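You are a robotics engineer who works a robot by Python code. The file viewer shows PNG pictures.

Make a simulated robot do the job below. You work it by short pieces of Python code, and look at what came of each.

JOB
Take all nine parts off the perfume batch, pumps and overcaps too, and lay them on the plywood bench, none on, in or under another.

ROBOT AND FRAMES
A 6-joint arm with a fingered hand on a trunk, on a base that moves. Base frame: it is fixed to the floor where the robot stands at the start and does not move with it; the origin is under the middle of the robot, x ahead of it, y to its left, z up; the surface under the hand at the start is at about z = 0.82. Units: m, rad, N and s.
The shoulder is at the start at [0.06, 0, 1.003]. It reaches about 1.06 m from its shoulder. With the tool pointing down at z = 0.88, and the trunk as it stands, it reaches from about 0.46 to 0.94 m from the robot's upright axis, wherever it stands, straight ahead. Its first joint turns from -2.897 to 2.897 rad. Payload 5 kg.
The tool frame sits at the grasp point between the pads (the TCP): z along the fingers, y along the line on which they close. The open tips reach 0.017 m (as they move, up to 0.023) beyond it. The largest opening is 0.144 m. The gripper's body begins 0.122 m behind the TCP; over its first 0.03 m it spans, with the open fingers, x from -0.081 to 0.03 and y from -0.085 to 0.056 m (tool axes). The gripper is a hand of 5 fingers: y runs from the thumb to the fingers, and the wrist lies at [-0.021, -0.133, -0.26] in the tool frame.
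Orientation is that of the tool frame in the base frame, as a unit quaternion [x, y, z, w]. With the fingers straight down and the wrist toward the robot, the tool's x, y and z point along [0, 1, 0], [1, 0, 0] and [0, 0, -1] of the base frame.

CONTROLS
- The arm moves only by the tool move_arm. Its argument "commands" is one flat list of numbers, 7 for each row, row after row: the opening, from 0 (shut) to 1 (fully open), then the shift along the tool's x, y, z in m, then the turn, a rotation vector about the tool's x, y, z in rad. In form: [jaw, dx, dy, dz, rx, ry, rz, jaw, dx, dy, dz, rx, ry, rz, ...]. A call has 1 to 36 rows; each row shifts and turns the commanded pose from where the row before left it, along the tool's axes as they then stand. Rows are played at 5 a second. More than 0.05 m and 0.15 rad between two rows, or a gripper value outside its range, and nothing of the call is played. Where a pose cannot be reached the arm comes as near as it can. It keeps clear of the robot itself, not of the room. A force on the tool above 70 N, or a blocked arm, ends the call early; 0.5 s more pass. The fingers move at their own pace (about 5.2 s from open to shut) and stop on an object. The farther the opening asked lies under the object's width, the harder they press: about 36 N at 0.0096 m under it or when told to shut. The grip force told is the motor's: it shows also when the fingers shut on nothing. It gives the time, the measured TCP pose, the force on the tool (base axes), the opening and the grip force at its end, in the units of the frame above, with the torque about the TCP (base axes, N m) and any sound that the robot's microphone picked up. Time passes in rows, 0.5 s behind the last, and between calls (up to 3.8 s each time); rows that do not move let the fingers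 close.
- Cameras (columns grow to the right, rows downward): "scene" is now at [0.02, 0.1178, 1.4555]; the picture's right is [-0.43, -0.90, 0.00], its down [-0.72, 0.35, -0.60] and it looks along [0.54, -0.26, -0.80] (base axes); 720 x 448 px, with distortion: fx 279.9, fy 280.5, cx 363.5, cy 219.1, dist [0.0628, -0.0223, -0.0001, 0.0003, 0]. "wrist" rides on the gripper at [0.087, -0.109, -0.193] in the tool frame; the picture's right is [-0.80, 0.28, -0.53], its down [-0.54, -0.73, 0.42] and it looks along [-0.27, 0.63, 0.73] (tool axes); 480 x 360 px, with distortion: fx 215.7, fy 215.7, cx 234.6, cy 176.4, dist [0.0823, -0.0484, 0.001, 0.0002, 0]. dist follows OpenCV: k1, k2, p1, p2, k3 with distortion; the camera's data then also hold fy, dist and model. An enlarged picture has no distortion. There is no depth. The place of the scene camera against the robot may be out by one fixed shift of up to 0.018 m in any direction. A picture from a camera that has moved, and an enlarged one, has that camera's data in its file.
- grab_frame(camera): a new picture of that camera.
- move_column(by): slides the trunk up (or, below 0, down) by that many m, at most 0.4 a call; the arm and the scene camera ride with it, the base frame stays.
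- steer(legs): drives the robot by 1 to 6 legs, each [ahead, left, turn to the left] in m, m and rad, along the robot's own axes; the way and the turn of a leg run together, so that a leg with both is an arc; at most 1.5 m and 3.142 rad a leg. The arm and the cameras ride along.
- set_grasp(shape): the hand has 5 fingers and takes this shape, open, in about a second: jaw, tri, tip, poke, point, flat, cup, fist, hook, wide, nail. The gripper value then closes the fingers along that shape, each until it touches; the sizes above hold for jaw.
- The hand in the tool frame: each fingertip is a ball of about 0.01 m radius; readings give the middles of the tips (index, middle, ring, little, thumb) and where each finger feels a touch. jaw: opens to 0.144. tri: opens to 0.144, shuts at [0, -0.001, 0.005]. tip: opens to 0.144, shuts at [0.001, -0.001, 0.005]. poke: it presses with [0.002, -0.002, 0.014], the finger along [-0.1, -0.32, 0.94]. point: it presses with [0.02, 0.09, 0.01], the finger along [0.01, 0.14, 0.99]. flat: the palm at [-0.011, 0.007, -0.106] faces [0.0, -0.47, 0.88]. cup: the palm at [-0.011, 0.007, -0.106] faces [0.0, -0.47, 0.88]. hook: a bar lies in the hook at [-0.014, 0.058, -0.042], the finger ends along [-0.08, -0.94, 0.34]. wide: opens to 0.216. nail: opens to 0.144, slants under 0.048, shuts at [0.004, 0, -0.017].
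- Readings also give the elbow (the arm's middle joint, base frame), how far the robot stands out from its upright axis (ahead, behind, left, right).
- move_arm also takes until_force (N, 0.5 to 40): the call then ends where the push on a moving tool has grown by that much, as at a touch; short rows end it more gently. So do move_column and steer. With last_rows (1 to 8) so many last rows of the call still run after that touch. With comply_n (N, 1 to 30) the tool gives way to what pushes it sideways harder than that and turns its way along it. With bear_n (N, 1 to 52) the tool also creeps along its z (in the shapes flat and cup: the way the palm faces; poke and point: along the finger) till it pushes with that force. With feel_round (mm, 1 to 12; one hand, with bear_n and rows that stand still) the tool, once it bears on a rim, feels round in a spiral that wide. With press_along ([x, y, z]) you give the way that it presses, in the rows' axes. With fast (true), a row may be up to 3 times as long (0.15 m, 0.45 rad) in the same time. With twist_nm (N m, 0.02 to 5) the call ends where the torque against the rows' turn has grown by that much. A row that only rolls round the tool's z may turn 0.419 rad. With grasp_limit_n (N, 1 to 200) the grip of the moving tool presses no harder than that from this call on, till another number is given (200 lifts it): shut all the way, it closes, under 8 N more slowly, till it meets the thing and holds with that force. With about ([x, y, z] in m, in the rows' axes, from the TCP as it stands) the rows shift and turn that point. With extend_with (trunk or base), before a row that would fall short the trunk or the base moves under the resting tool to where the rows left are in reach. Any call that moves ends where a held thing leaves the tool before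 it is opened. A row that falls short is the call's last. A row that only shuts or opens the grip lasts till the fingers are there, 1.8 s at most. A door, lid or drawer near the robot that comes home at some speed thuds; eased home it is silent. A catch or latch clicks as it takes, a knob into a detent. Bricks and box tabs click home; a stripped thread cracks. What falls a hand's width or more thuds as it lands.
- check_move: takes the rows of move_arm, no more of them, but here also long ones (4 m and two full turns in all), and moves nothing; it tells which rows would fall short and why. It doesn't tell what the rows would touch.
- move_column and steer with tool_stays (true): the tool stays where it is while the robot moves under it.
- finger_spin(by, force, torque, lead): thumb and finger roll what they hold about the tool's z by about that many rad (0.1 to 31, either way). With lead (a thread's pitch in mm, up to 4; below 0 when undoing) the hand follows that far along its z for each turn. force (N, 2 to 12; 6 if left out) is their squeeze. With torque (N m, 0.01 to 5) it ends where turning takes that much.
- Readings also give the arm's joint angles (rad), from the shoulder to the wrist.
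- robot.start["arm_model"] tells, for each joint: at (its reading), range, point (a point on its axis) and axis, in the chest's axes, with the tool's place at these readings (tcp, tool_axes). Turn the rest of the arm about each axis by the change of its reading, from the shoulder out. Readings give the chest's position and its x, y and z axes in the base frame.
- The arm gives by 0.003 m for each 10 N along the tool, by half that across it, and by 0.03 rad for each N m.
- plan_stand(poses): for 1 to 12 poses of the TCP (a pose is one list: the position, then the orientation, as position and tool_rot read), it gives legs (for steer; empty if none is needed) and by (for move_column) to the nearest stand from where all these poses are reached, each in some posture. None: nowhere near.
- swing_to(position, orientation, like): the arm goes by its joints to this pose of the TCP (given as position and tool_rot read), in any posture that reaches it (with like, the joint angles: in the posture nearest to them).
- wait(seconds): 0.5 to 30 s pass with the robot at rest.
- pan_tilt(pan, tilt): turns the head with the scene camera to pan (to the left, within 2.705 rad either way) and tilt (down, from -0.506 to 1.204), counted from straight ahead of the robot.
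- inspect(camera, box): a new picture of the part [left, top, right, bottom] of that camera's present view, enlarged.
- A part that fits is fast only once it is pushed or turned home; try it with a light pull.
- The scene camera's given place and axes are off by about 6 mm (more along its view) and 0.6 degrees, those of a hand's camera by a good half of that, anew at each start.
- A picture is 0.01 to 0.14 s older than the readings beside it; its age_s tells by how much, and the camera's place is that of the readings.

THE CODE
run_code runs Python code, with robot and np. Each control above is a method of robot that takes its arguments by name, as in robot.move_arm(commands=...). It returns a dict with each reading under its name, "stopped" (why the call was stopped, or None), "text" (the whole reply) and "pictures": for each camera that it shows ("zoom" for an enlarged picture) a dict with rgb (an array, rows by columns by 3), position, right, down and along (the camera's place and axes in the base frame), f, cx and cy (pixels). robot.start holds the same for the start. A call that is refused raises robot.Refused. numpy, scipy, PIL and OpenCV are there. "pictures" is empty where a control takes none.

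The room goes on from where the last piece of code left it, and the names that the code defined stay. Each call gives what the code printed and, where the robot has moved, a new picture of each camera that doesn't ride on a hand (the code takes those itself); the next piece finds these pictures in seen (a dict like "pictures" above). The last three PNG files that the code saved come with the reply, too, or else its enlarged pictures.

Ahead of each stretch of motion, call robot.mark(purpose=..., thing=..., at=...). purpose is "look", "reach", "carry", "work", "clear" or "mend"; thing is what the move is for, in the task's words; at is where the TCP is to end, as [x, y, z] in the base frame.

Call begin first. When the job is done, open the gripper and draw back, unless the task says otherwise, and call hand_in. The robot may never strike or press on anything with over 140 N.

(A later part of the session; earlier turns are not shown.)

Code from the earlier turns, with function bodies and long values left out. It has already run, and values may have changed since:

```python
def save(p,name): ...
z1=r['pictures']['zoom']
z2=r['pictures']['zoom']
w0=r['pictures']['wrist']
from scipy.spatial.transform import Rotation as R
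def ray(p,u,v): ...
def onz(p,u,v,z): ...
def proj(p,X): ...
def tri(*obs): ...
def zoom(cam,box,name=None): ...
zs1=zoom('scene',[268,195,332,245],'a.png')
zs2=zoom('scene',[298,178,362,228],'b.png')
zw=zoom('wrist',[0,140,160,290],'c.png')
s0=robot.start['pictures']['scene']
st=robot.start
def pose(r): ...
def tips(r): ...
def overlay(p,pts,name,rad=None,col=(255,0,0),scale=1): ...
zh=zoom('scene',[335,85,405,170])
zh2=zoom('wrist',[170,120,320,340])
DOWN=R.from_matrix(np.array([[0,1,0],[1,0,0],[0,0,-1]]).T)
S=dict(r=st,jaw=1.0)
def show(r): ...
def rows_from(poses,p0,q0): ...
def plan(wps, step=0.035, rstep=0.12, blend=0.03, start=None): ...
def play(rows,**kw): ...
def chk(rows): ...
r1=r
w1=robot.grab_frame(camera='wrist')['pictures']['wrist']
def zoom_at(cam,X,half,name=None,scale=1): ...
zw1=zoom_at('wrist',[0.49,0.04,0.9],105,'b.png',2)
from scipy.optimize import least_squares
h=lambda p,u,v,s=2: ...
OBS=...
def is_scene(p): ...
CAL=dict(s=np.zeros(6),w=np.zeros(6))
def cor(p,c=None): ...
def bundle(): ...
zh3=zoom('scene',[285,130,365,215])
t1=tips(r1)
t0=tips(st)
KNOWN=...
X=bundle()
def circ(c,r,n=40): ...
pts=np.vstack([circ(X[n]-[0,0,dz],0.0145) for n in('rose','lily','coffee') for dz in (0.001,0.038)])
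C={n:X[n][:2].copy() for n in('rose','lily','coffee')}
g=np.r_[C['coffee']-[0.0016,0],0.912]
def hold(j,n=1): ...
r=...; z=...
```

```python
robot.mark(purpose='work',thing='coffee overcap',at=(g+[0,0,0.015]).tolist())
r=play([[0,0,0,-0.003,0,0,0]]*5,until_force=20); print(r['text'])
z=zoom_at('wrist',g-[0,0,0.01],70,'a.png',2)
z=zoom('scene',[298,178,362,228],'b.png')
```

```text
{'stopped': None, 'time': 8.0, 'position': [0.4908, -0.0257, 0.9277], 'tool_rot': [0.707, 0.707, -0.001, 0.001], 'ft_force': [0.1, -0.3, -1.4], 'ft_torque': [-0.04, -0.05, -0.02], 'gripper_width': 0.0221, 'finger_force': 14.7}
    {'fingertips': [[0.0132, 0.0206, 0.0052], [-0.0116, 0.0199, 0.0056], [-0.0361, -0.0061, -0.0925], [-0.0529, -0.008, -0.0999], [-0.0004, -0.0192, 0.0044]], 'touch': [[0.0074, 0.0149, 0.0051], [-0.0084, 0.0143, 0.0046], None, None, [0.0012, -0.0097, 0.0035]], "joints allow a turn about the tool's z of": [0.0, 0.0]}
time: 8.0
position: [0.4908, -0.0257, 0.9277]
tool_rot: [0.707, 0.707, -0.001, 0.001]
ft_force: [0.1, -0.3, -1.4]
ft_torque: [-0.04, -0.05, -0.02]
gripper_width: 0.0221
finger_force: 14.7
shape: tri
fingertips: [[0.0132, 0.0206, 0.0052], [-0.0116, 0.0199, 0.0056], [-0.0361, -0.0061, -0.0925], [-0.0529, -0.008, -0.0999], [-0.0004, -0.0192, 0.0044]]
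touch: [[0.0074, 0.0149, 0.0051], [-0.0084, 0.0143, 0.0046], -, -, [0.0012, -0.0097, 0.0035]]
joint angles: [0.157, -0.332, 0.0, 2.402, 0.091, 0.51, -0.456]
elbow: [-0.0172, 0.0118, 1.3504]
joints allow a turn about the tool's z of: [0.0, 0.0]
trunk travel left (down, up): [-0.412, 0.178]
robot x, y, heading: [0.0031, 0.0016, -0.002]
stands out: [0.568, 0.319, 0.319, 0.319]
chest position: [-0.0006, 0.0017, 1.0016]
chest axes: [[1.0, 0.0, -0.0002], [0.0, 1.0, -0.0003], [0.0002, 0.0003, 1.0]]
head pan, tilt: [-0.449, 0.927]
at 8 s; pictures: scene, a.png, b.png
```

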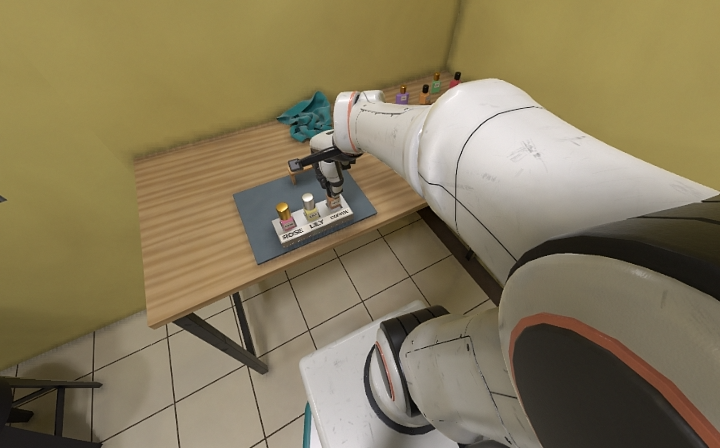

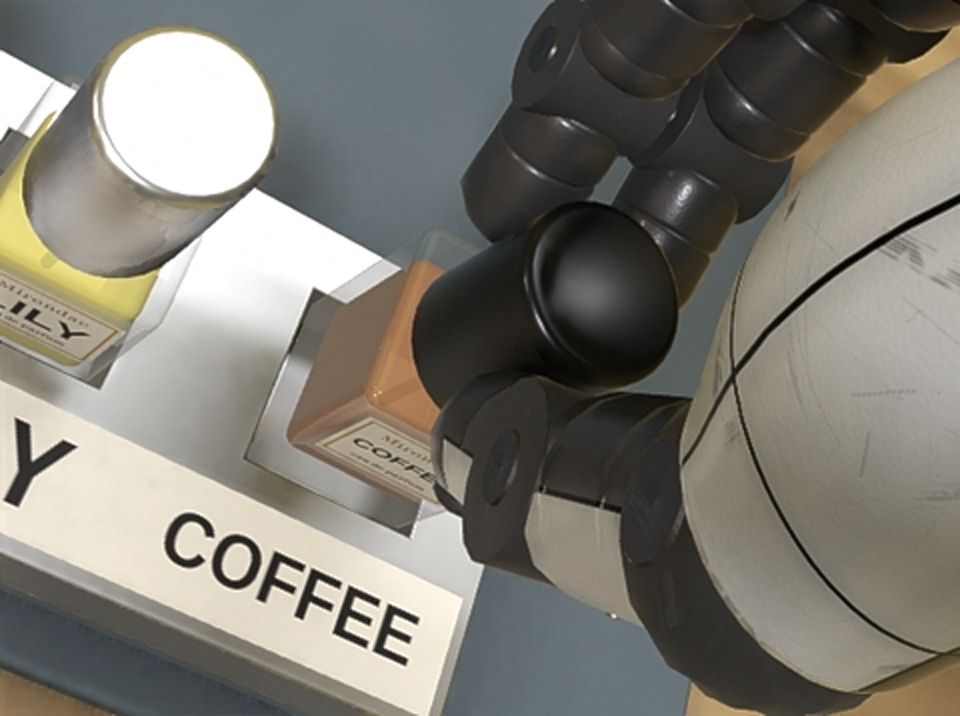

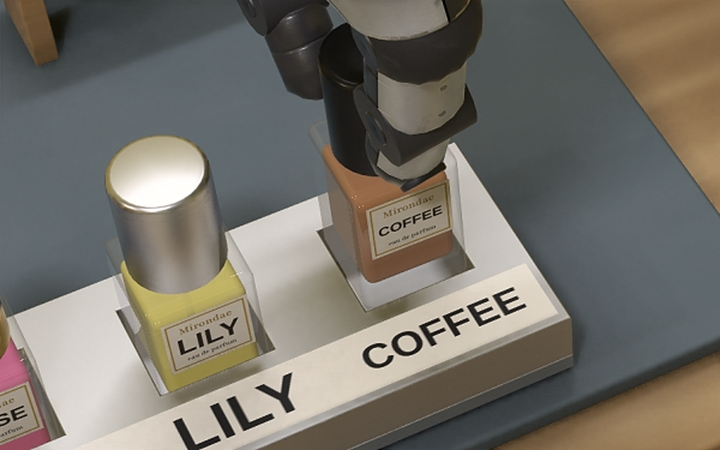

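```python
r=show(robot.wait(seconds=2)); 
z=zoom('scene',[316,190,356,215],'a.png')
z=zoom_at('wrist',[0.492,-0.02,0.875],36,'b.png',2)
z=zoom_at('wrist',[0.489,0.04,0.885],42,'c.png',2)
```

```text
{'stopped': None, 'time': 9.9, 'position': [0.4909, -0.0257, 0.9273], 'tool_rot': [0.707, 0.707, -0.001, 0.0], 'ft_force': [-0.2, 0.4, -1.1], 'ft_torque': [0.0, 0.0, -0.03], 'gripper_width': 0.0221, 'finger_force': 15.3}
    {'mean force': [-0.17, -0.09, -0.94], 'fingertips': [[0.0132, 0.0206, 0.0052], [-0.0116, 0.0199, 0.0056], [-0.0361, -0.0061, -0.0925], [-0.0529, -0.008, -0.0999], [0.0008, -0.0194, 0.004]], 'touch': [[0.0077, 0.0148, 0.0057], [-0.0078, 0.0141, 0.0055], None, None, [0.0016, -0.0098, 0.004]]}
at 10 s; pictures: scene, a.png, b.png, c.png
```

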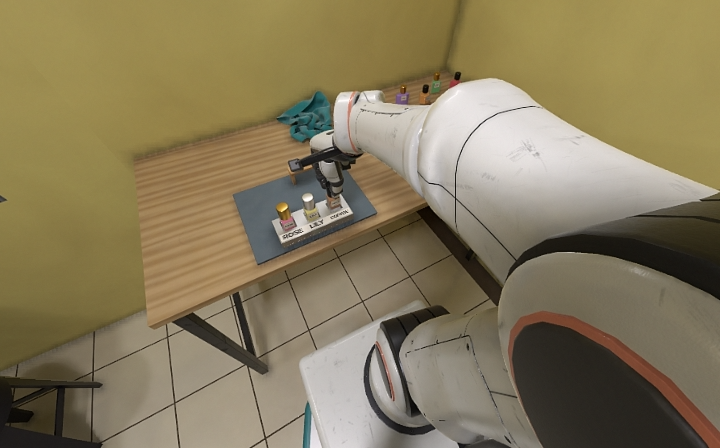

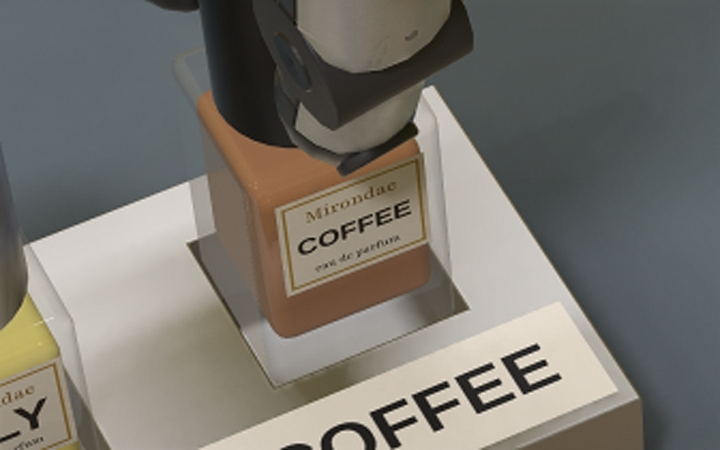

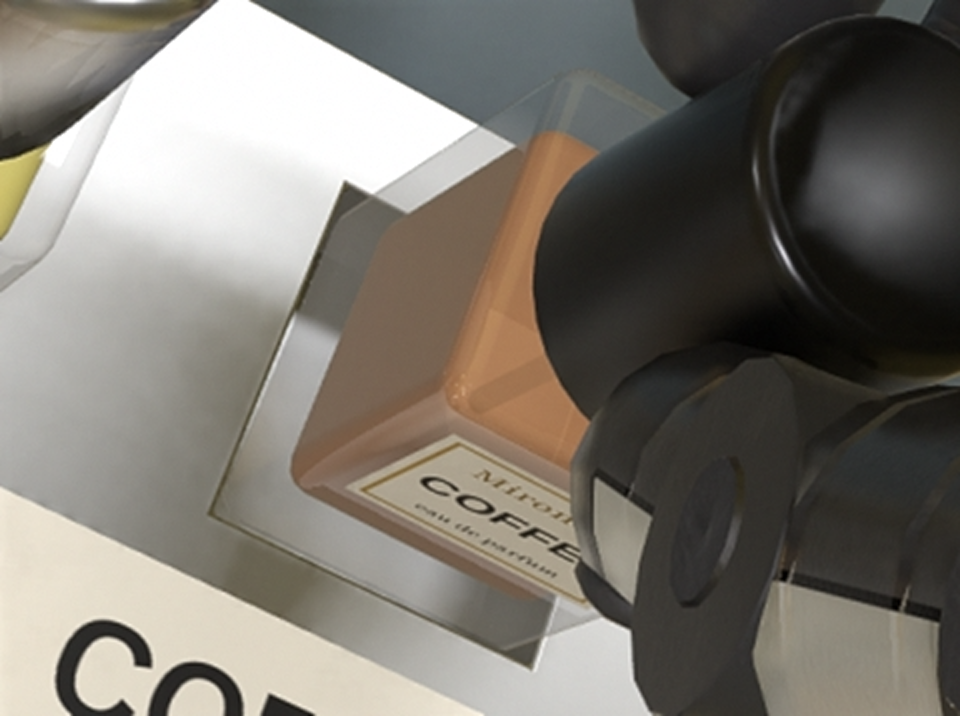

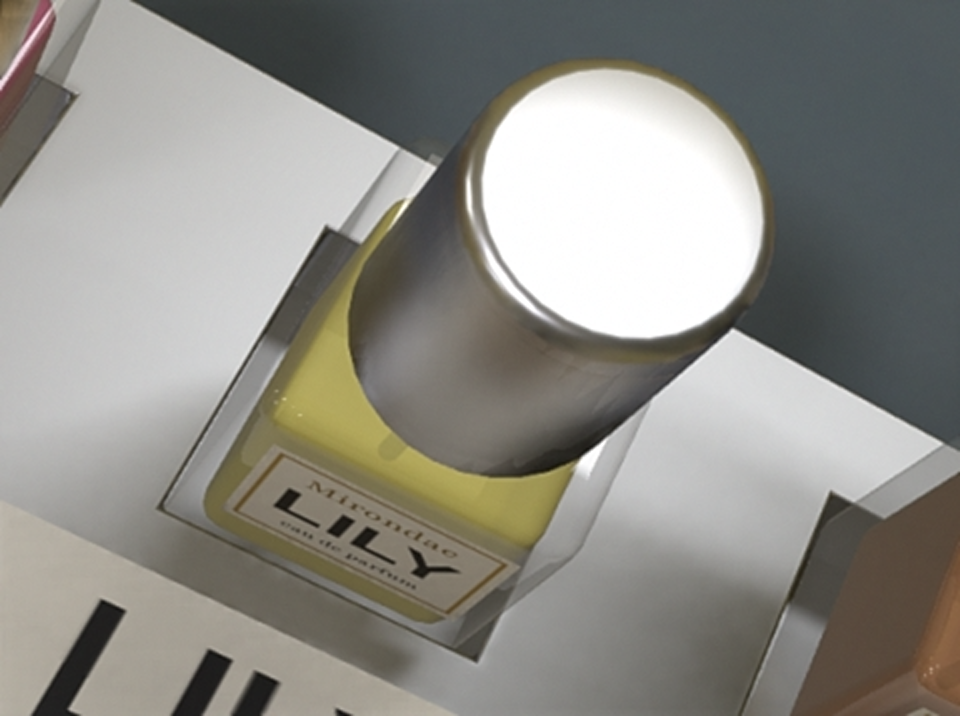

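```python
robot.mark(purpose='mend',thing='coffee bottle',at=[0.4914,-0.025,0.913])
r=play(plan([([0.4914,-0.025,0.913],None,0)],step=0.004),until_force=4)
chk([[0,0,0,0,0,0,-0.1]]*8)
chk([[0,0,0,0,0,0,0.1]]*8)
za=zoom_at('wrist',[0.492,-0.02,0.885],50,'a.png',2)
if not r['stopped']:
    robot.mark(purpose='work',thing='coffee overcap',at=[0.4914,-0.025,0.913])
    r=play([[0,0,0,0,0,0,-0.03]]*10,twist_nm=0.12); print(r['text'])
    zb=zoom_at('wrist',[0.492,-0.02,0.885],50,'b.png',2)
    z=zoom('scene',[298,178,362,228],'c.png')
```

```text
{'stopped': None, 'time': 11.4, 'position': [0.4912, -0.0253, 0.9117], 'tool_rot': [0.707, 0.707, 0.003, -0.002], 'ft_force': [-0.2, -0.5, -0.2], 'ft_torque': [-0.06, -0.04, 0.04], 'gripper_width': 0.0224, 'finger_force': 15.3}
    {'fingertips': [[0.0132, 0.0206, 0.0052], [-0.0116, 0.0199, 0.0056], [-0.0361, -0.0061, -0.0925], [-0.0529, -0.008, -0.0999], [0.0008, -0.0194, 0.004]], 'touch': [[0.0078, 0.0148, 0.005], [-0.0087, 0.0141, 0.0044], None, None, [0.0009, -0.0113, 0.0035]], "joints allow a turn about the tool's z of": [0.0, 0.0]}
every row is in reach
fingertips at the last pose, as now bent (base frame): [[0.496, 0.0, 0.908], [0.513, -0.019, 0.908], [0.512, -0.054, 1.006], [0.523, -0.068, 1.013], [0.477, -0.037, 0.909]]
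every row is in reach
fingertips at the last pose, as now bent (base frame): [[0.515, -0.031, 0.908], [0.496, -0.047, 0.908], [0.461, -0.046, 1.006], [0.447, -0.056, 1.013], [0.478, -0.01, 0.909]]
{'stopped': None, 'time': 14.1, 'position': [0.492, -0.024, 0.9136], 'tool_rot': [0.595, 0.804, 0.0, -0.001], 'ft_force': [0.0, -0.2, -1.3], 'ft_torque': [-0.01, 0.01, -0.08], 'gripper_width': 0.0224, 'finger_force': 15.6}
    {'fingertips': [[0.0132, 0.0206, 0.0052], [-0.0113, 0.0189, 0.0044], [-0.0361, -0.0061, -0.0925], [-0.0529, -0.008, -0.0999], [0.0024, -0.0189, 0.0037]], 'touch': [[0.0086, 0.015, 0.0049], [-0.0076, 0.0142, 0.0051], None, None, [0.002, -0.0112, 0.0037]], "joints allow a turn about the tool's z of": [0.175, -1.571]}
time: 14.1
position: [0.492, -0.024, 0.9136]
tool_rot: [0.595, 0.804, 0.0, -0.001]
ft_force: [0.0, -0.2, -1.3]
ft_torque: [-0.01, 0.01, -0.08]
gripper_width: 0.0224
finger_force: 15.6
shape: tri
fingertips: [[0.0132, 0.0206, 0.0052], [-0.0113, 0.0189, 0.0044], [-0.0361, -0.0061, -0.0925], [-0.0529, -0.008, -0.0999], [0.0024, -0.0189, 0.0037]]
touch: [[0.0086, 0.015, 0.0049], [-0.0076, 0.0142, 0.0051], -, -, [0.002, -0.0112, 0.0037]]
joint angles: [0.267, -0.248, 0.0, 2.37, 0.497, 0.641, -1.216]
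elbow: [0.0093, 0.0129, 1.3542]
joints allow a turn about the tool's z of: [0.175, -1.571]
trunk travel left (down, up): [-0.412, 0.178]
robot x, y, heading: [0.0031, 0.0016, -0.002]
stands out: [0.572, 0.319, 0.319, 0.319]
chest position: [-0.0004, 0.0016, 1.0015]
chest axes: [[1.0, 0.0, -0.0004], [0.0, 1.0, -0.0002], [0.0004, 0.0002, 1.0]]
head pan, tilt: [-0.449, 0.927]
at 14 s; pictures: scene, a.png, b.png, c.png
```

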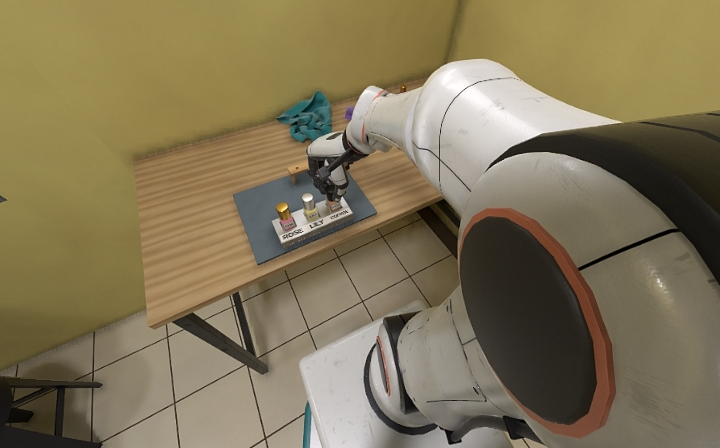

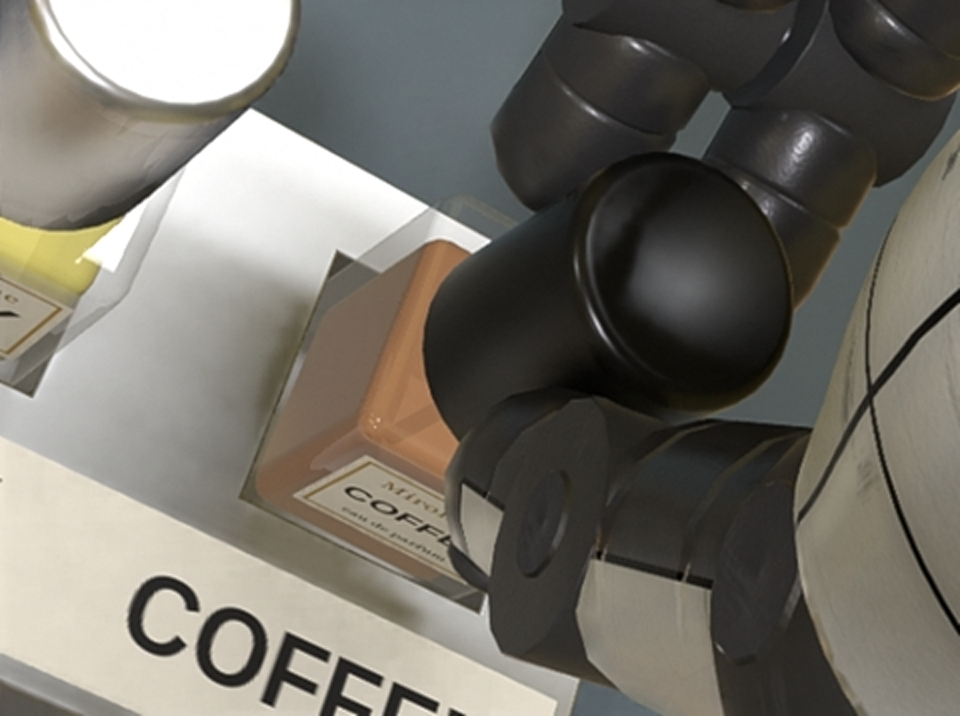

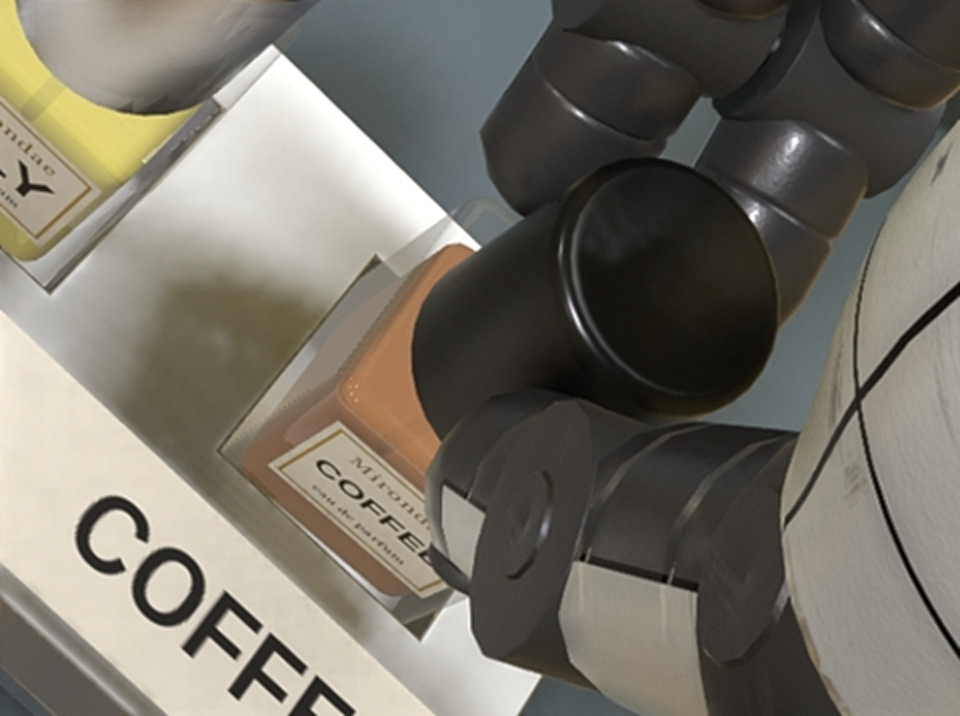

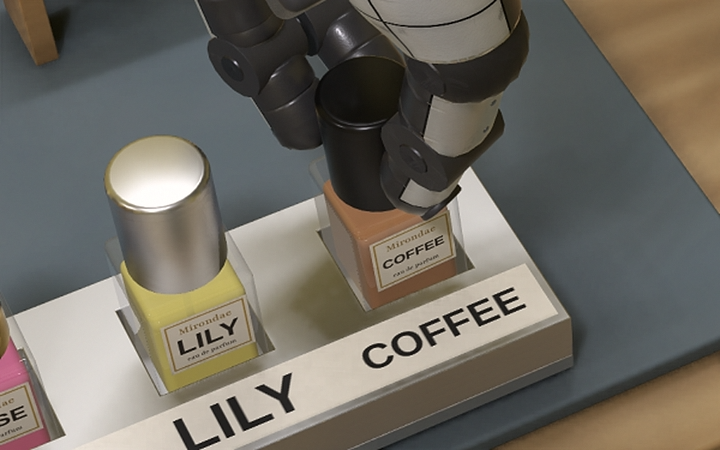

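```python
def avg(n=5):
    F=[];T=[]
    for i in range(n):
        r=robot.wait(seconds=0.5); F.append(r.get('mean force',r['ft_force'])); T.append(r['ft_torque'])
    S['r']=r; print('F',np.mean(F,0),'T',np.mean(T,0),'sd',np.std(T,0),r['position'],r['tool_rot'],r['gripper_width'],r.get('touch'))
    return np.mean(F,0),np.mean(T,0)
rr=robot.grab_frame(camera='wrist'); print(rr.keys()); print(rr['text'])
avg(4)
z=zoom('scene',[316,185,356,210],'a.png')
z=zoom_at('wrist',[0.488,-0.02,0.88],30,'b.png',2)
```

```text
dict_keys(['stopped', 'text', 'taken', 'pictures'])
taken
F [-0.0375 -0.665  -1.1625] T [-0.0225  0.005  -0.055 ] sd [0.0259 0.0166 0.026 ] [0.4922, -0.024, 0.9137] [0.595, 0.804, 0.0, -0.001] 0.022 [[0.0079, 0.0156, 0.0045], [-0.0078, 0.0151, 0.0049], None, None, [0.0005, -0.0106, 0.004]]
at 16 s; pictures: scene, a.png, b.png
```

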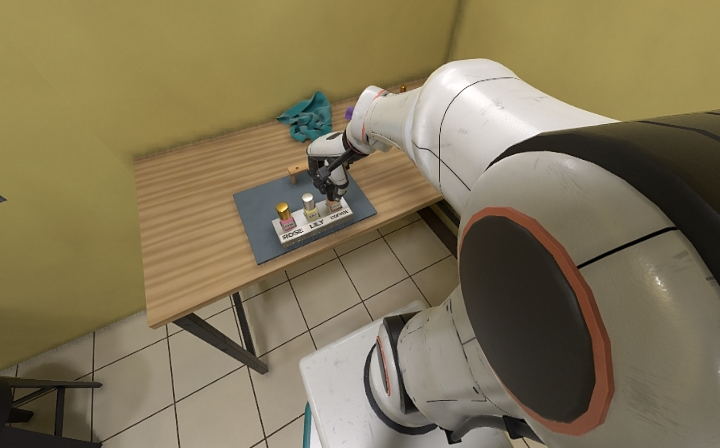

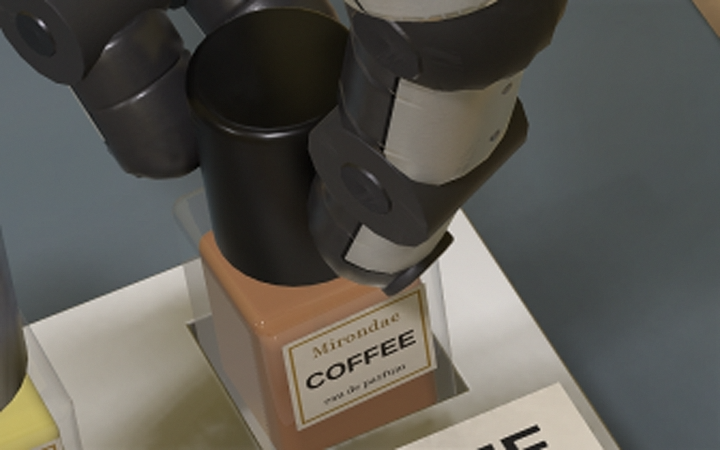

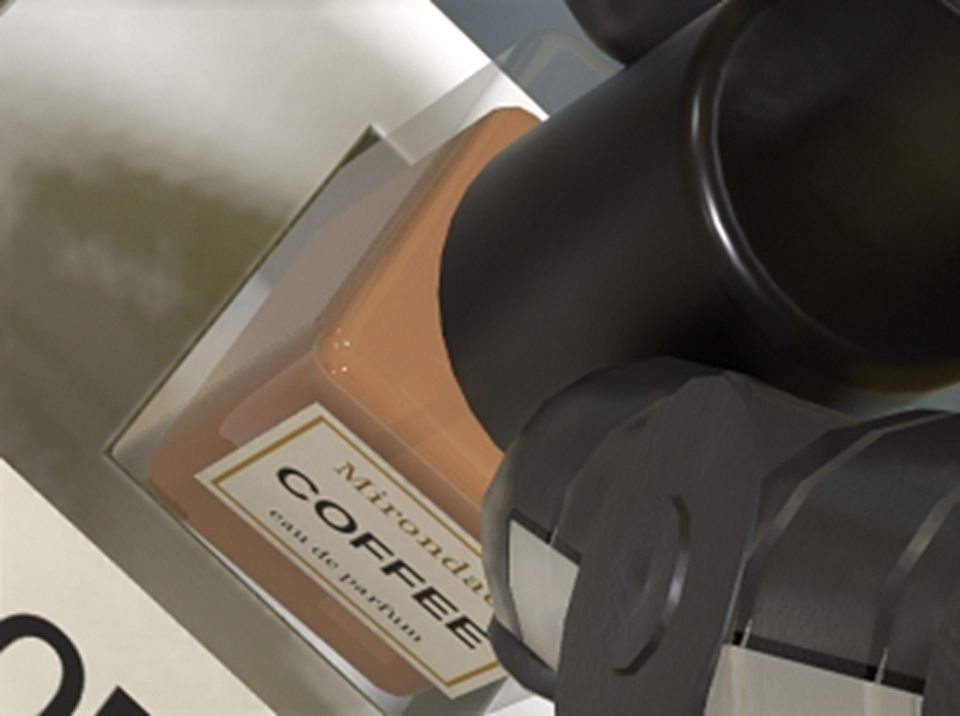

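```python
zA=zoom('scene',[316,185,356,210])
r=play([[0,0,0,-0.0005,0,0,-0.06]]*10,twist_nm=0.2); print(r['text'])
zB=zoom('scene',[316,185,356,210],'a.png')
zc=zoom_at('wrist',[0.492,-0.02,0.885],50,'b.png',2)
```

```text
{'stopped': None, 'time': 18.9, 'position': [0.4916, -0.0245, 0.9188], 'tool_rot': [0.33, 0.944, 0.0, 0.001], 'ft_force': [0.4, -0.9, -0.1], 'ft_torque': [-0.02, -0.01, 0.0], 'gripper_width': 0.0226, 'finger_force': 14.5}
    {'fingertips': [[0.0132, 0.0206, 0.0052], [-0.0123, 0.02, 0.0048], [-0.0361, -0.0061, -0.0925], [-0.0529, -0.008, -0.0999], [-0.0002, -0.0198, 0.004]], 'touch': [[0.0079, 0.0143, 0.0042], [-0.008, 0.0143, 0.0044], None, None, [-0.0001, -0.0106, 0.0042]], "joints allow a turn about the tool's z of": [0.698, -1.047], 'heard': 'pop'}
time: 18.9
position: [0.4916, -0.0245, 0.9188]
tool_rot: [0.33, 0.944, 0.0, 0.001]
ft_force: [0.4, -0.9, -0.1]
ft_torque: [-0.02, -0.01, 0.0]
gripper_width: 0.0226
finger_force: 14.5
shape: tri
fingertips: [[0.0132, 0.0206, 0.0052], [-0.0123, 0.02, 0.0048], [-0.0361, -0.0061, -0.0925], [-0.0529, -0.008, -0.0999], [-0.0002, -0.0198, 0.004]]
touch: [[0.0079, 0.0143, 0.0042], [-0.008, 0.0143, 0.0044], -, -, [-0.0001, -0.0106, 0.0042]]
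joint angles: [0.374, -0.056, 0.0, 2.173, 0.466, 1.136, -2.019]
elbow: [0.0764, -0.0049, 1.3585]
joints allow a turn about the tool's z of: [0.698, -1.047]
trunk travel left (down, up): [-0.412, 0.178]
robot x, y, heading: [0.0031, 0.0016, -0.002]
stands out: [0.58, 0.319, 0.319, 0.319]
chest position: [-0.0002, 0.0016, 1.0016]
chest axes: [[1.0, 0.0, -0.0006], [0.0, 1.0, -0.0002], [0.0006, 0.0002, 1.0]]
head pan, tilt: [-0.449, 0.927]
heard: pop
at 19 s; pictures: scene, a.png, b.png
```

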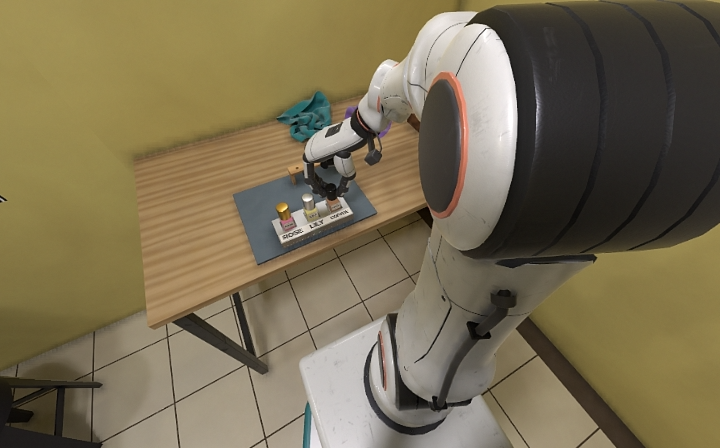

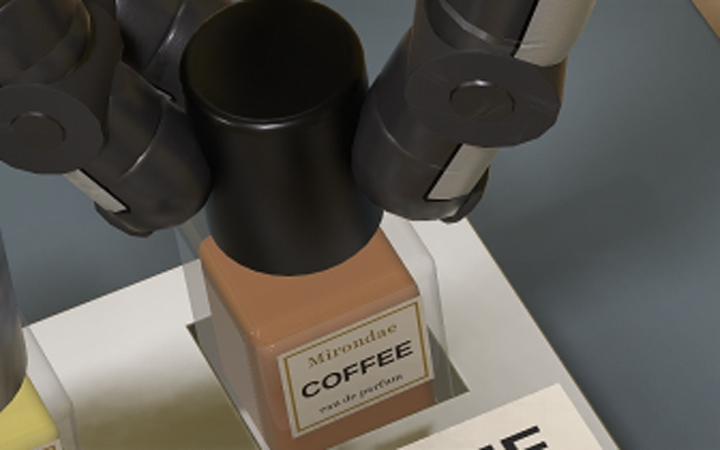

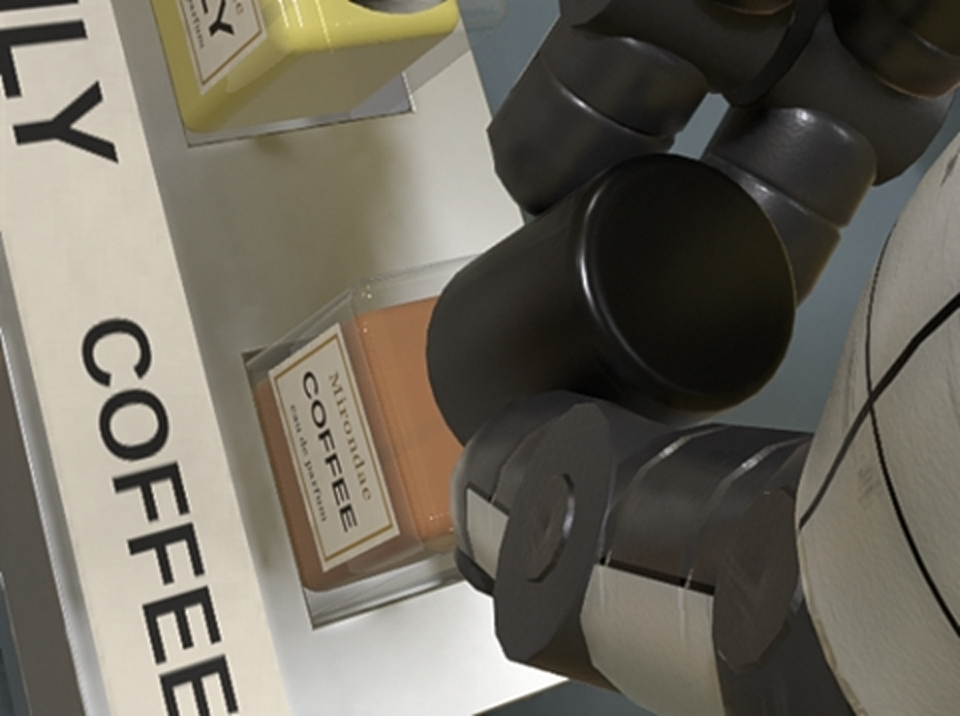

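```python
robot.mark(purpose='carry',thing='coffee overcap',at=[0.53,-0.31,0.845])
p,q=pose(S['r'])
r=play(plan([(p+[0,0,0.045],None,0)],step=0.012),until_force=5)
z=zoom('scene',[308,178,358,212],'a.png'); zp_s=z
zp_w=zoom_at('wrist',[0.492,-0.025,0.905],45,'b.png',2)
```

```text
{'stopped': None, 'time': 21.1, 'position': [0.491, -0.0243, 0.9629], 'tool_rot': [0.33, 0.944, 0.001, 0.001], 'ft_force': [-0.3, 0.0, -0.2], 'ft_torque': [-0.02, -0.01, 0.01], 'gripper_width': 0.023, 'finger_force': 15.3}
    {'fingertips': [[0.0121, 0.0211, 0.0054], [-0.0123, 0.02, 0.0048], [-0.0361, -0.0061, -0.0925], [-0.0529, -0.008, -0.0999], [0.0016, -0.0195, 0.0045]], 'touch': [[0.0079, 0.015, 0.0056], [-0.0077, 0.0138, 0.0052], None, None, [0.0009, -0.0113, 0.0044]], "joints allow a turn about the tool's z of": [0.698, -1.047]}
at 21 s; pictures: scene, a.png, b.png
```

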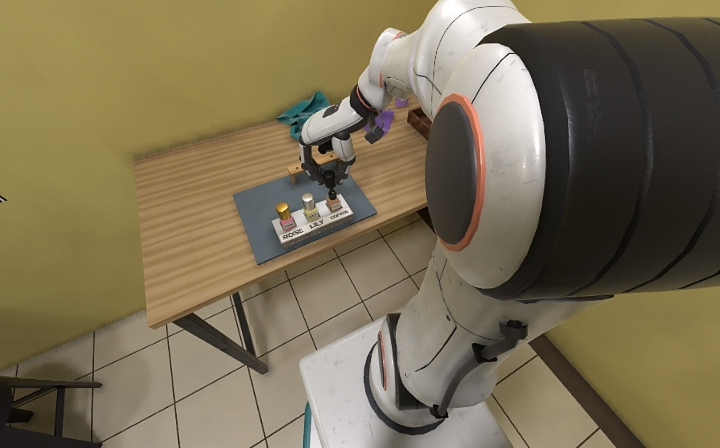

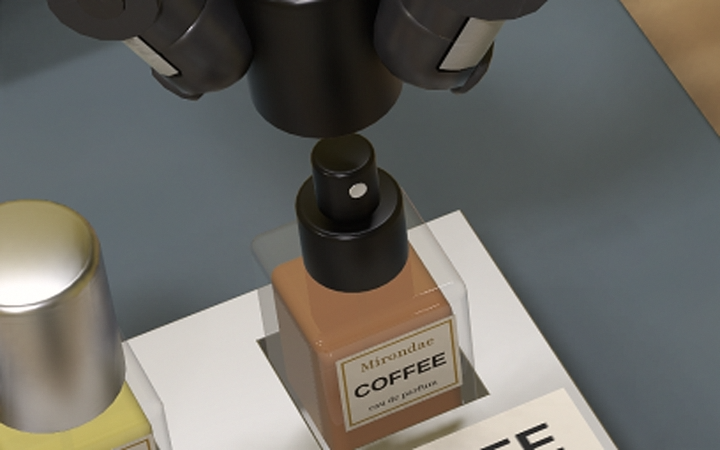

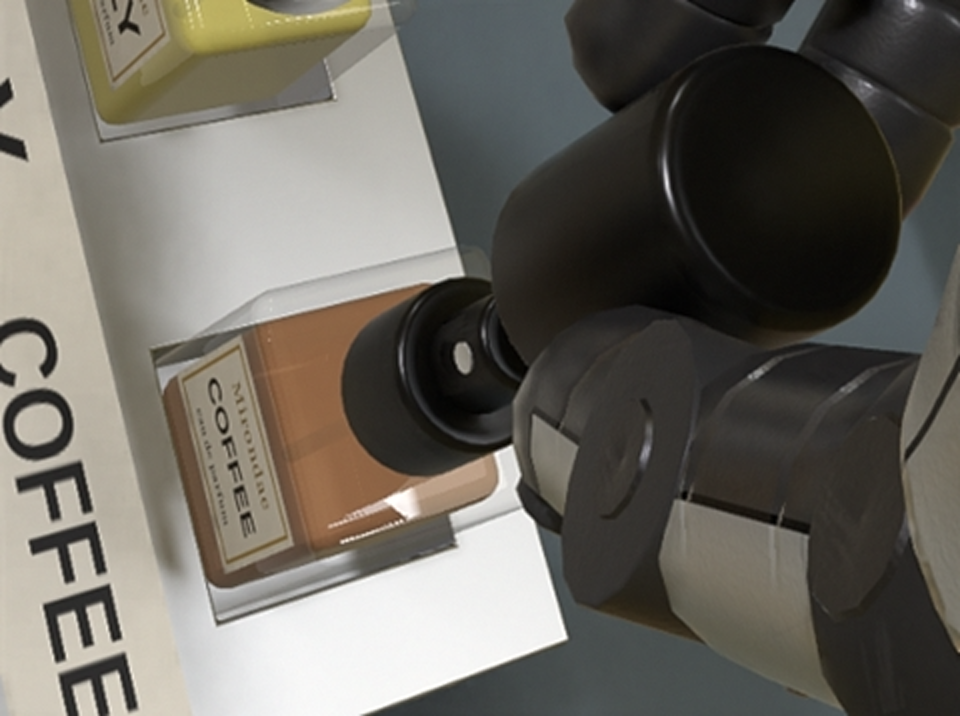

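```python
for n,(u,v) in dict(tFL=(150,324),tBL=(134,158),tFR=(470,178),matFL=(258,264),matBL=(233,194),matFR=(377,212),cloth=(305,141),clothL=(277,119),trayBL=(408,121),trayFL=(467,175),purple=(378,137)).items(): print(n,onz(cor(s0),u,v,0.82))
def yaw(a): return R.from_rotvec([0,0,a])*DOWN
def down_rows(d,step,j):
    p,q=pose(S['r']); n=int(np.ceil(d/step)); v=q.inv().apply([0,0,-step]); return [[j,*v,0,0,0]]*n
t=np.array([0.53,-0.31,0.8445])
robot.mark(purpose='carry',thing='coffee overcap',at=t.tolist())
rows=plan([([0.50,-0.11,0.96],yaw(0.7),0),(t+[0,0,0.06],yaw(0.15),0),(t+[0,0,0.007],yaw(0.1),0)],step=0.03); chk(rows)
r=play(rows)
r=play(down_rows(0.014,0.0015,0),until_force=2.5)
z=zoom_at('wrist',t-[0,0,0.015],70,'a.png',2)
```

```text
tFL [0.381  0.4415 0.82  ]
tBL [0.9784 0.4735 0.82  ]
tFR [ 0.4401 -0.458   0.82  ]
matFL [0.4247 0.2061 0.82  ]
matBL [0.688  0.2197 0.82  ]
matFR [ 0.4443 -0.1355  0.82  ]
cloth [ 0.8358 -0.0513  0.82  ]
clothL [1.0033 0.0023 0.82  ]
trayBL [ 0.7823 -0.4387  0.82  ]
trayFL [ 0.4548 -0.458   0.82  ]
purple [ 0.7464 -0.2937  0.82  ]
every row is in reach
fingertips at the last pose, as now bent (base frame): [[0.55, -0.296, 0.845], [0.551, -0.32, 0.845], [0.528, -0.347, 0.943], [0.528, -0.364, 0.95], [0.511, -0.311, 0.846]]
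{'stopped': None, 'time': 24.7, 'position': [0.5298, -0.3098, 0.8501], 'tool_rot': [0.669, 0.743, -0.001, -0.001], 'ft_force': [0.7, 1.1, 0.0], 'ft_torque': [-0.02, 0.01, 0.0], 'gripper_width': 0.023, 'finger_force': 14.8}
    {'fingertips': [[0.0121, 0.0211, 0.0054], [-0.0123, 0.02, 0.0048], [-0.0361, -0.0061, -0.0925], [-0.0529, -0.008, -0.0999], [0.0016, -0.0195, 0.0045]], 'touch': [[0.0083, 0.015, 0.0048], [-0.008, 0.0137, 0.0054], None, None, [0.0005, -0.0109, 0.0035]], "joints allow a turn about the tool's z of": [0.349, -1.396]}
{'stopped': "stopped in row 7: the force on the tool changed by as much as was asked; the commanded pose now lies on the row's line, as far along as the tool got", 'time': 26.7, 'position': [0.5306, -0.31, 0.8434], 'tool_rot': [0.669, 0.743, 0.0, -0.001], 'ft_force': [-0.4, 0.5, 0.4], 'ft_torque': [0.01, -0.01, 0.02], 'gripper_width': 0.0231, 'finger_force': 14.9}
    {'fingertips': [[0.0121, 0.0211, 0.0054], [-0.0123, 0.02, 0.0048], [-0.0361, -0.0061, -0.0925], [-0.0529, -0.008, -0.0999], [0.0016, -0.0195, 0.0045]], 'touch': [[0.0083, 0.0152, 0.0055], [-0.0075, 0.0139, 0.004], None, None, [0.0007, -0.011, 0.0035]], "joints allow a turn about the tool's z of": [0.349, -1.396], 'stopped in row 7': "the force on the tool changed by as much as was asked; the commanded pose now lies on the row's line, as far along as the tool got"}
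at 27 s; pictures: scene, a.png
```

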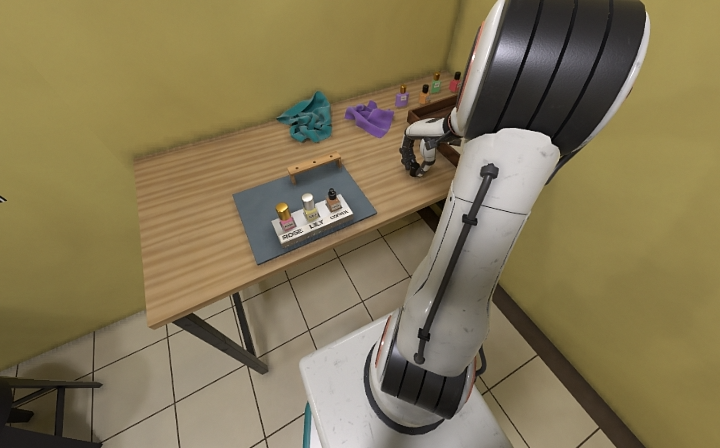

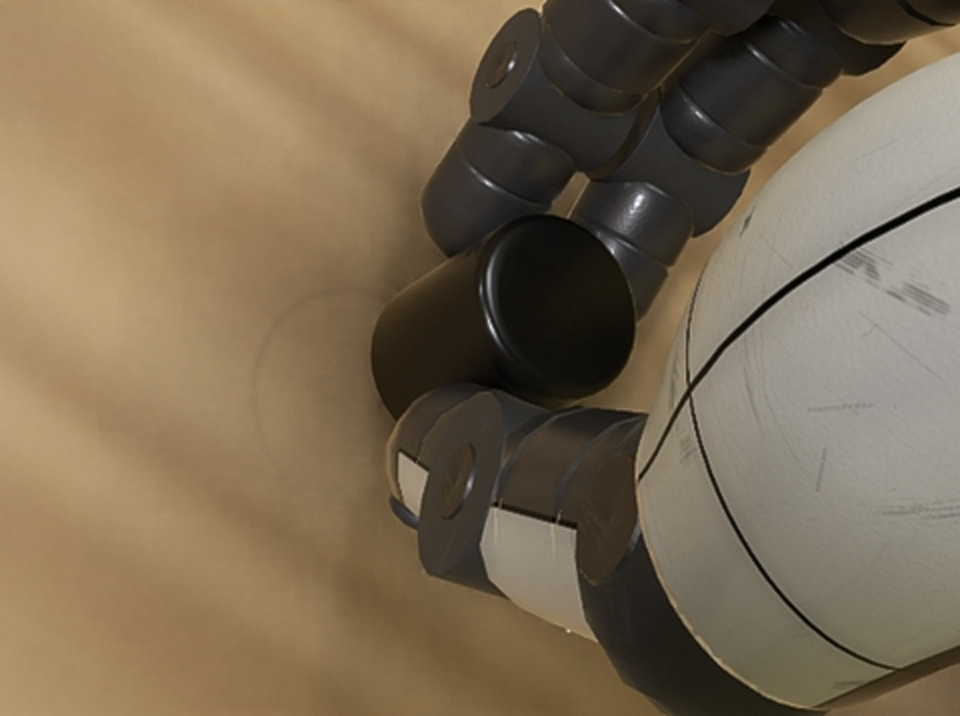

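```python
def show(r):
    S['r']=r
    print({k:r[k] for k in r if k in('stopped','time','position','tool_rot','ft_force','mean force','ft_torque','gripper_width','finger_force','heard','touch')})
    return r
def grip_pt(n,a,z,off=0.0012): return np.r_[C[n]-off*np.array([np.cos(a),np.sin(a)]),z]
p,q=pose(S['r'])
robot.mark(purpose='clear',thing='coffee overcap',at=(p+[0,0,0.05]).tolist())
r=play(hold(0.32,1))
z=zoom('scene',[385,145,445,185],'c.png')
a=0.15; g=grip_pt('lily',a,0.912)
robot.mark(purpose='reach',thing='lily overcap',at=g.tolist())
rows=plan([(p+[0,0,0.07],None,0.34),([0.505,-0.12,0.965],yaw(a),0.34),(g+[0,0,0.055],yaw(a),0.34),(g+[0,0,0.025],yaw(a),0.32)],step=0.03,blend=0.025); chk(rows)
r=play(rows)
r=play(plan([(g,yaw(a),0.28)],step=0.012))
z=zoom_at('wrist',g-[0,0,0.01],60,'a.png',2)
if np.linalg.norm(np.array(r['position'])-g)<0.0025 and not r['stopped']:
    r=play(hold(0,1),grasp_limit_n=15)
    z=zoom_at('wrist',g-[0,0,0.01],60,'b.png',2)
```

```text
{'stopped': None, 'time': 28.4, 'position': [0.5307, -0.31, 0.8432], 'tool_rot': [0.669, 0.743, -0.001, -0.001], 'ft_force': [-0.1, 0.4, -0.2], 'mean force': [0.22, -0.19, 0.21], 'ft_torque': [-0.03, 0.01, -0.02], 'gripper_width': 0.0463, 'finger_force': 0.1}
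every row is in reach
fingertips at the last pose, as now bent (base frame): [[0.519, 0.057, 0.932], [0.523, 0.033, 0.932], [0.483, 0.003, 1.018], [0.485, -0.014, 1.026], [0.455, 0.035, 0.934]]
{'stopped': None, 'time': 32.8, 'position': [0.489, 0.04, 0.9389], 'tool_rot': [0.653, 0.757, 0.0, 0.0], 'ft_force': [0.0, -0.6, -0.6], 'ft_torque': [0.0, 0.01, -0.02], 'gripper_width': 0.0463, 'finger_force': 0.1}
{'stopped': None, 'time': 34.0, 'position': [0.4882, 0.0403, 0.9114], 'tool_rot': [0.654, 0.757, 0.0, 0.0], 'ft_force': [0.9, 0.9, 0.5], 'ft_torque': [-0.02, 0.01, 0.01], 'gripper_width': 0.0429, 'finger_force': 0.0}
{'stopped': None, 'time': 35.9, 'position': [0.4885, 0.0403, 0.9117], 'tool_rot': [0.654, 0.757, 0.0, 0.0], 'ft_force': [1.4, 0.2, -0.7], 'mean force': [0.36, 0.14, 0.38], 'ft_torque': [-0.01, -0.02, -0.01], 'gripper_width': 0.0209, 'finger_force': 10.6, 'touch': [[0.0093, 0.0122, 0.0055], [-0.0067, 0.0117, 0.0054], None, None, [-0.0009, -0.013, 0.0031]]}
at 36 s; pictures: scene, c.png, a.png, b.png
```

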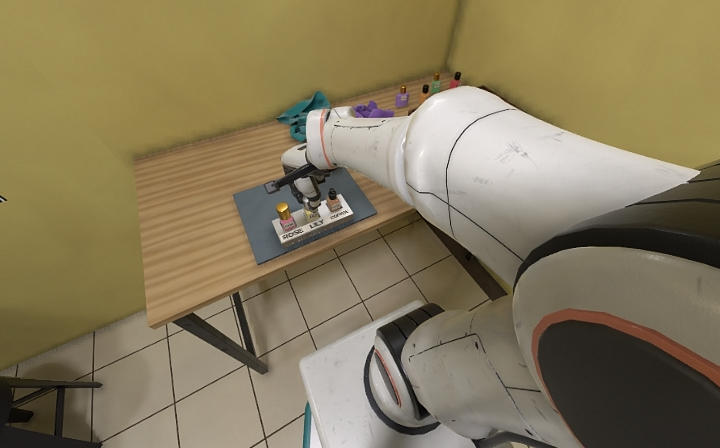

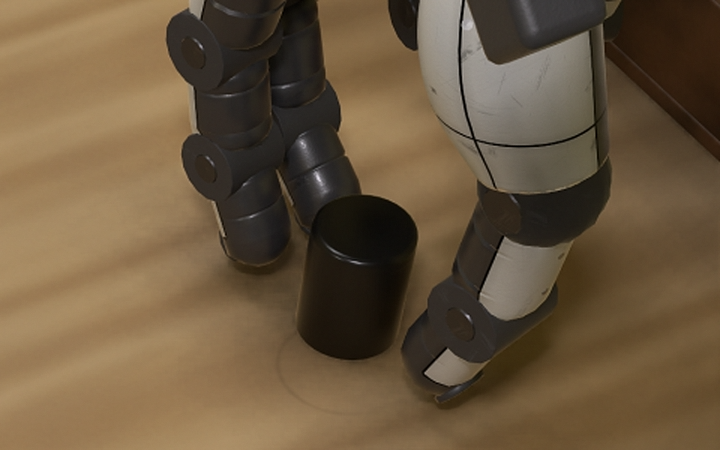

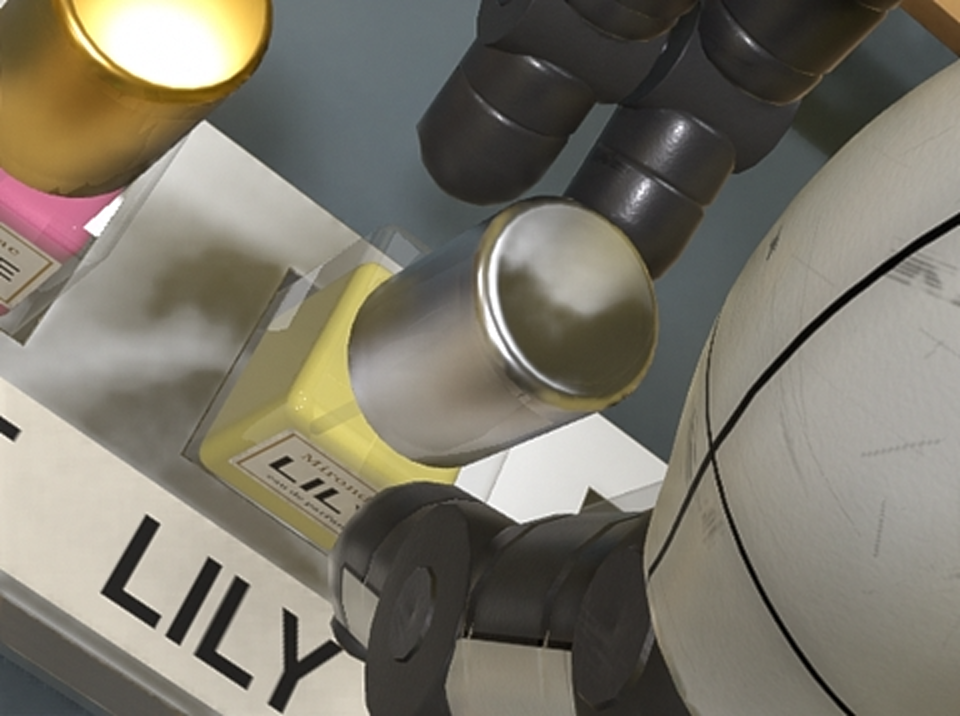

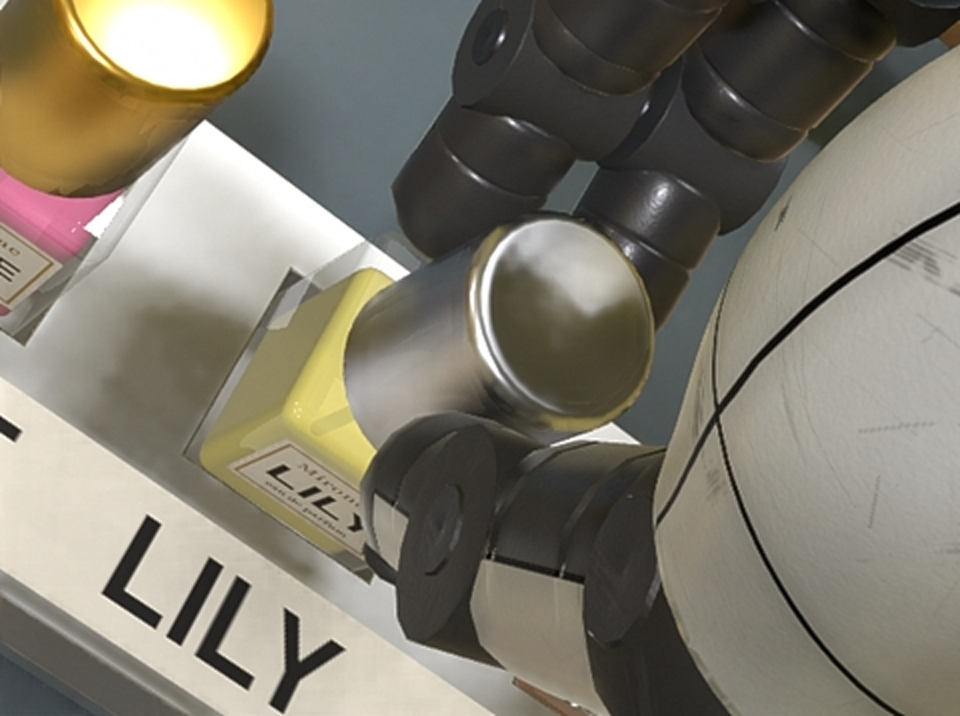

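```python
robot.mark(purpose='work',thing='lily overcap',at=(g+[0,0,0.007]).tolist())
r=play([[0,0,0,-0.00055,0,0,-0.06]]*13,twist_nm=0.2)
z=zoom_at('scene',g-[0,0,0.02],25,'a.png')
z=zoom_at('wrist',g-[0,0,0.02],55,'b.png',2)
```

```text
{'stopped': None, 'time': 38.9, 'position': [0.4888, 0.0393, 0.9197], 'tool_rot': [0.313, 0.95, 0.001, 0.003], 'ft_force': [-0.4, 0.6, 0.1], 'ft_torque': [-0.02, 0.0, 0.01], 'gripper_width': 0.0214, 'finger_force': 15.1, 'touch': [[0.0083, 0.0123, 0.0045], [-0.0075, 0.0134, 0.0048], None, None, [-0.0009, -0.0131, 0.0039]], 'heard': 'pop'}
at 39 s; pictures: scene, a.png, b.png
```

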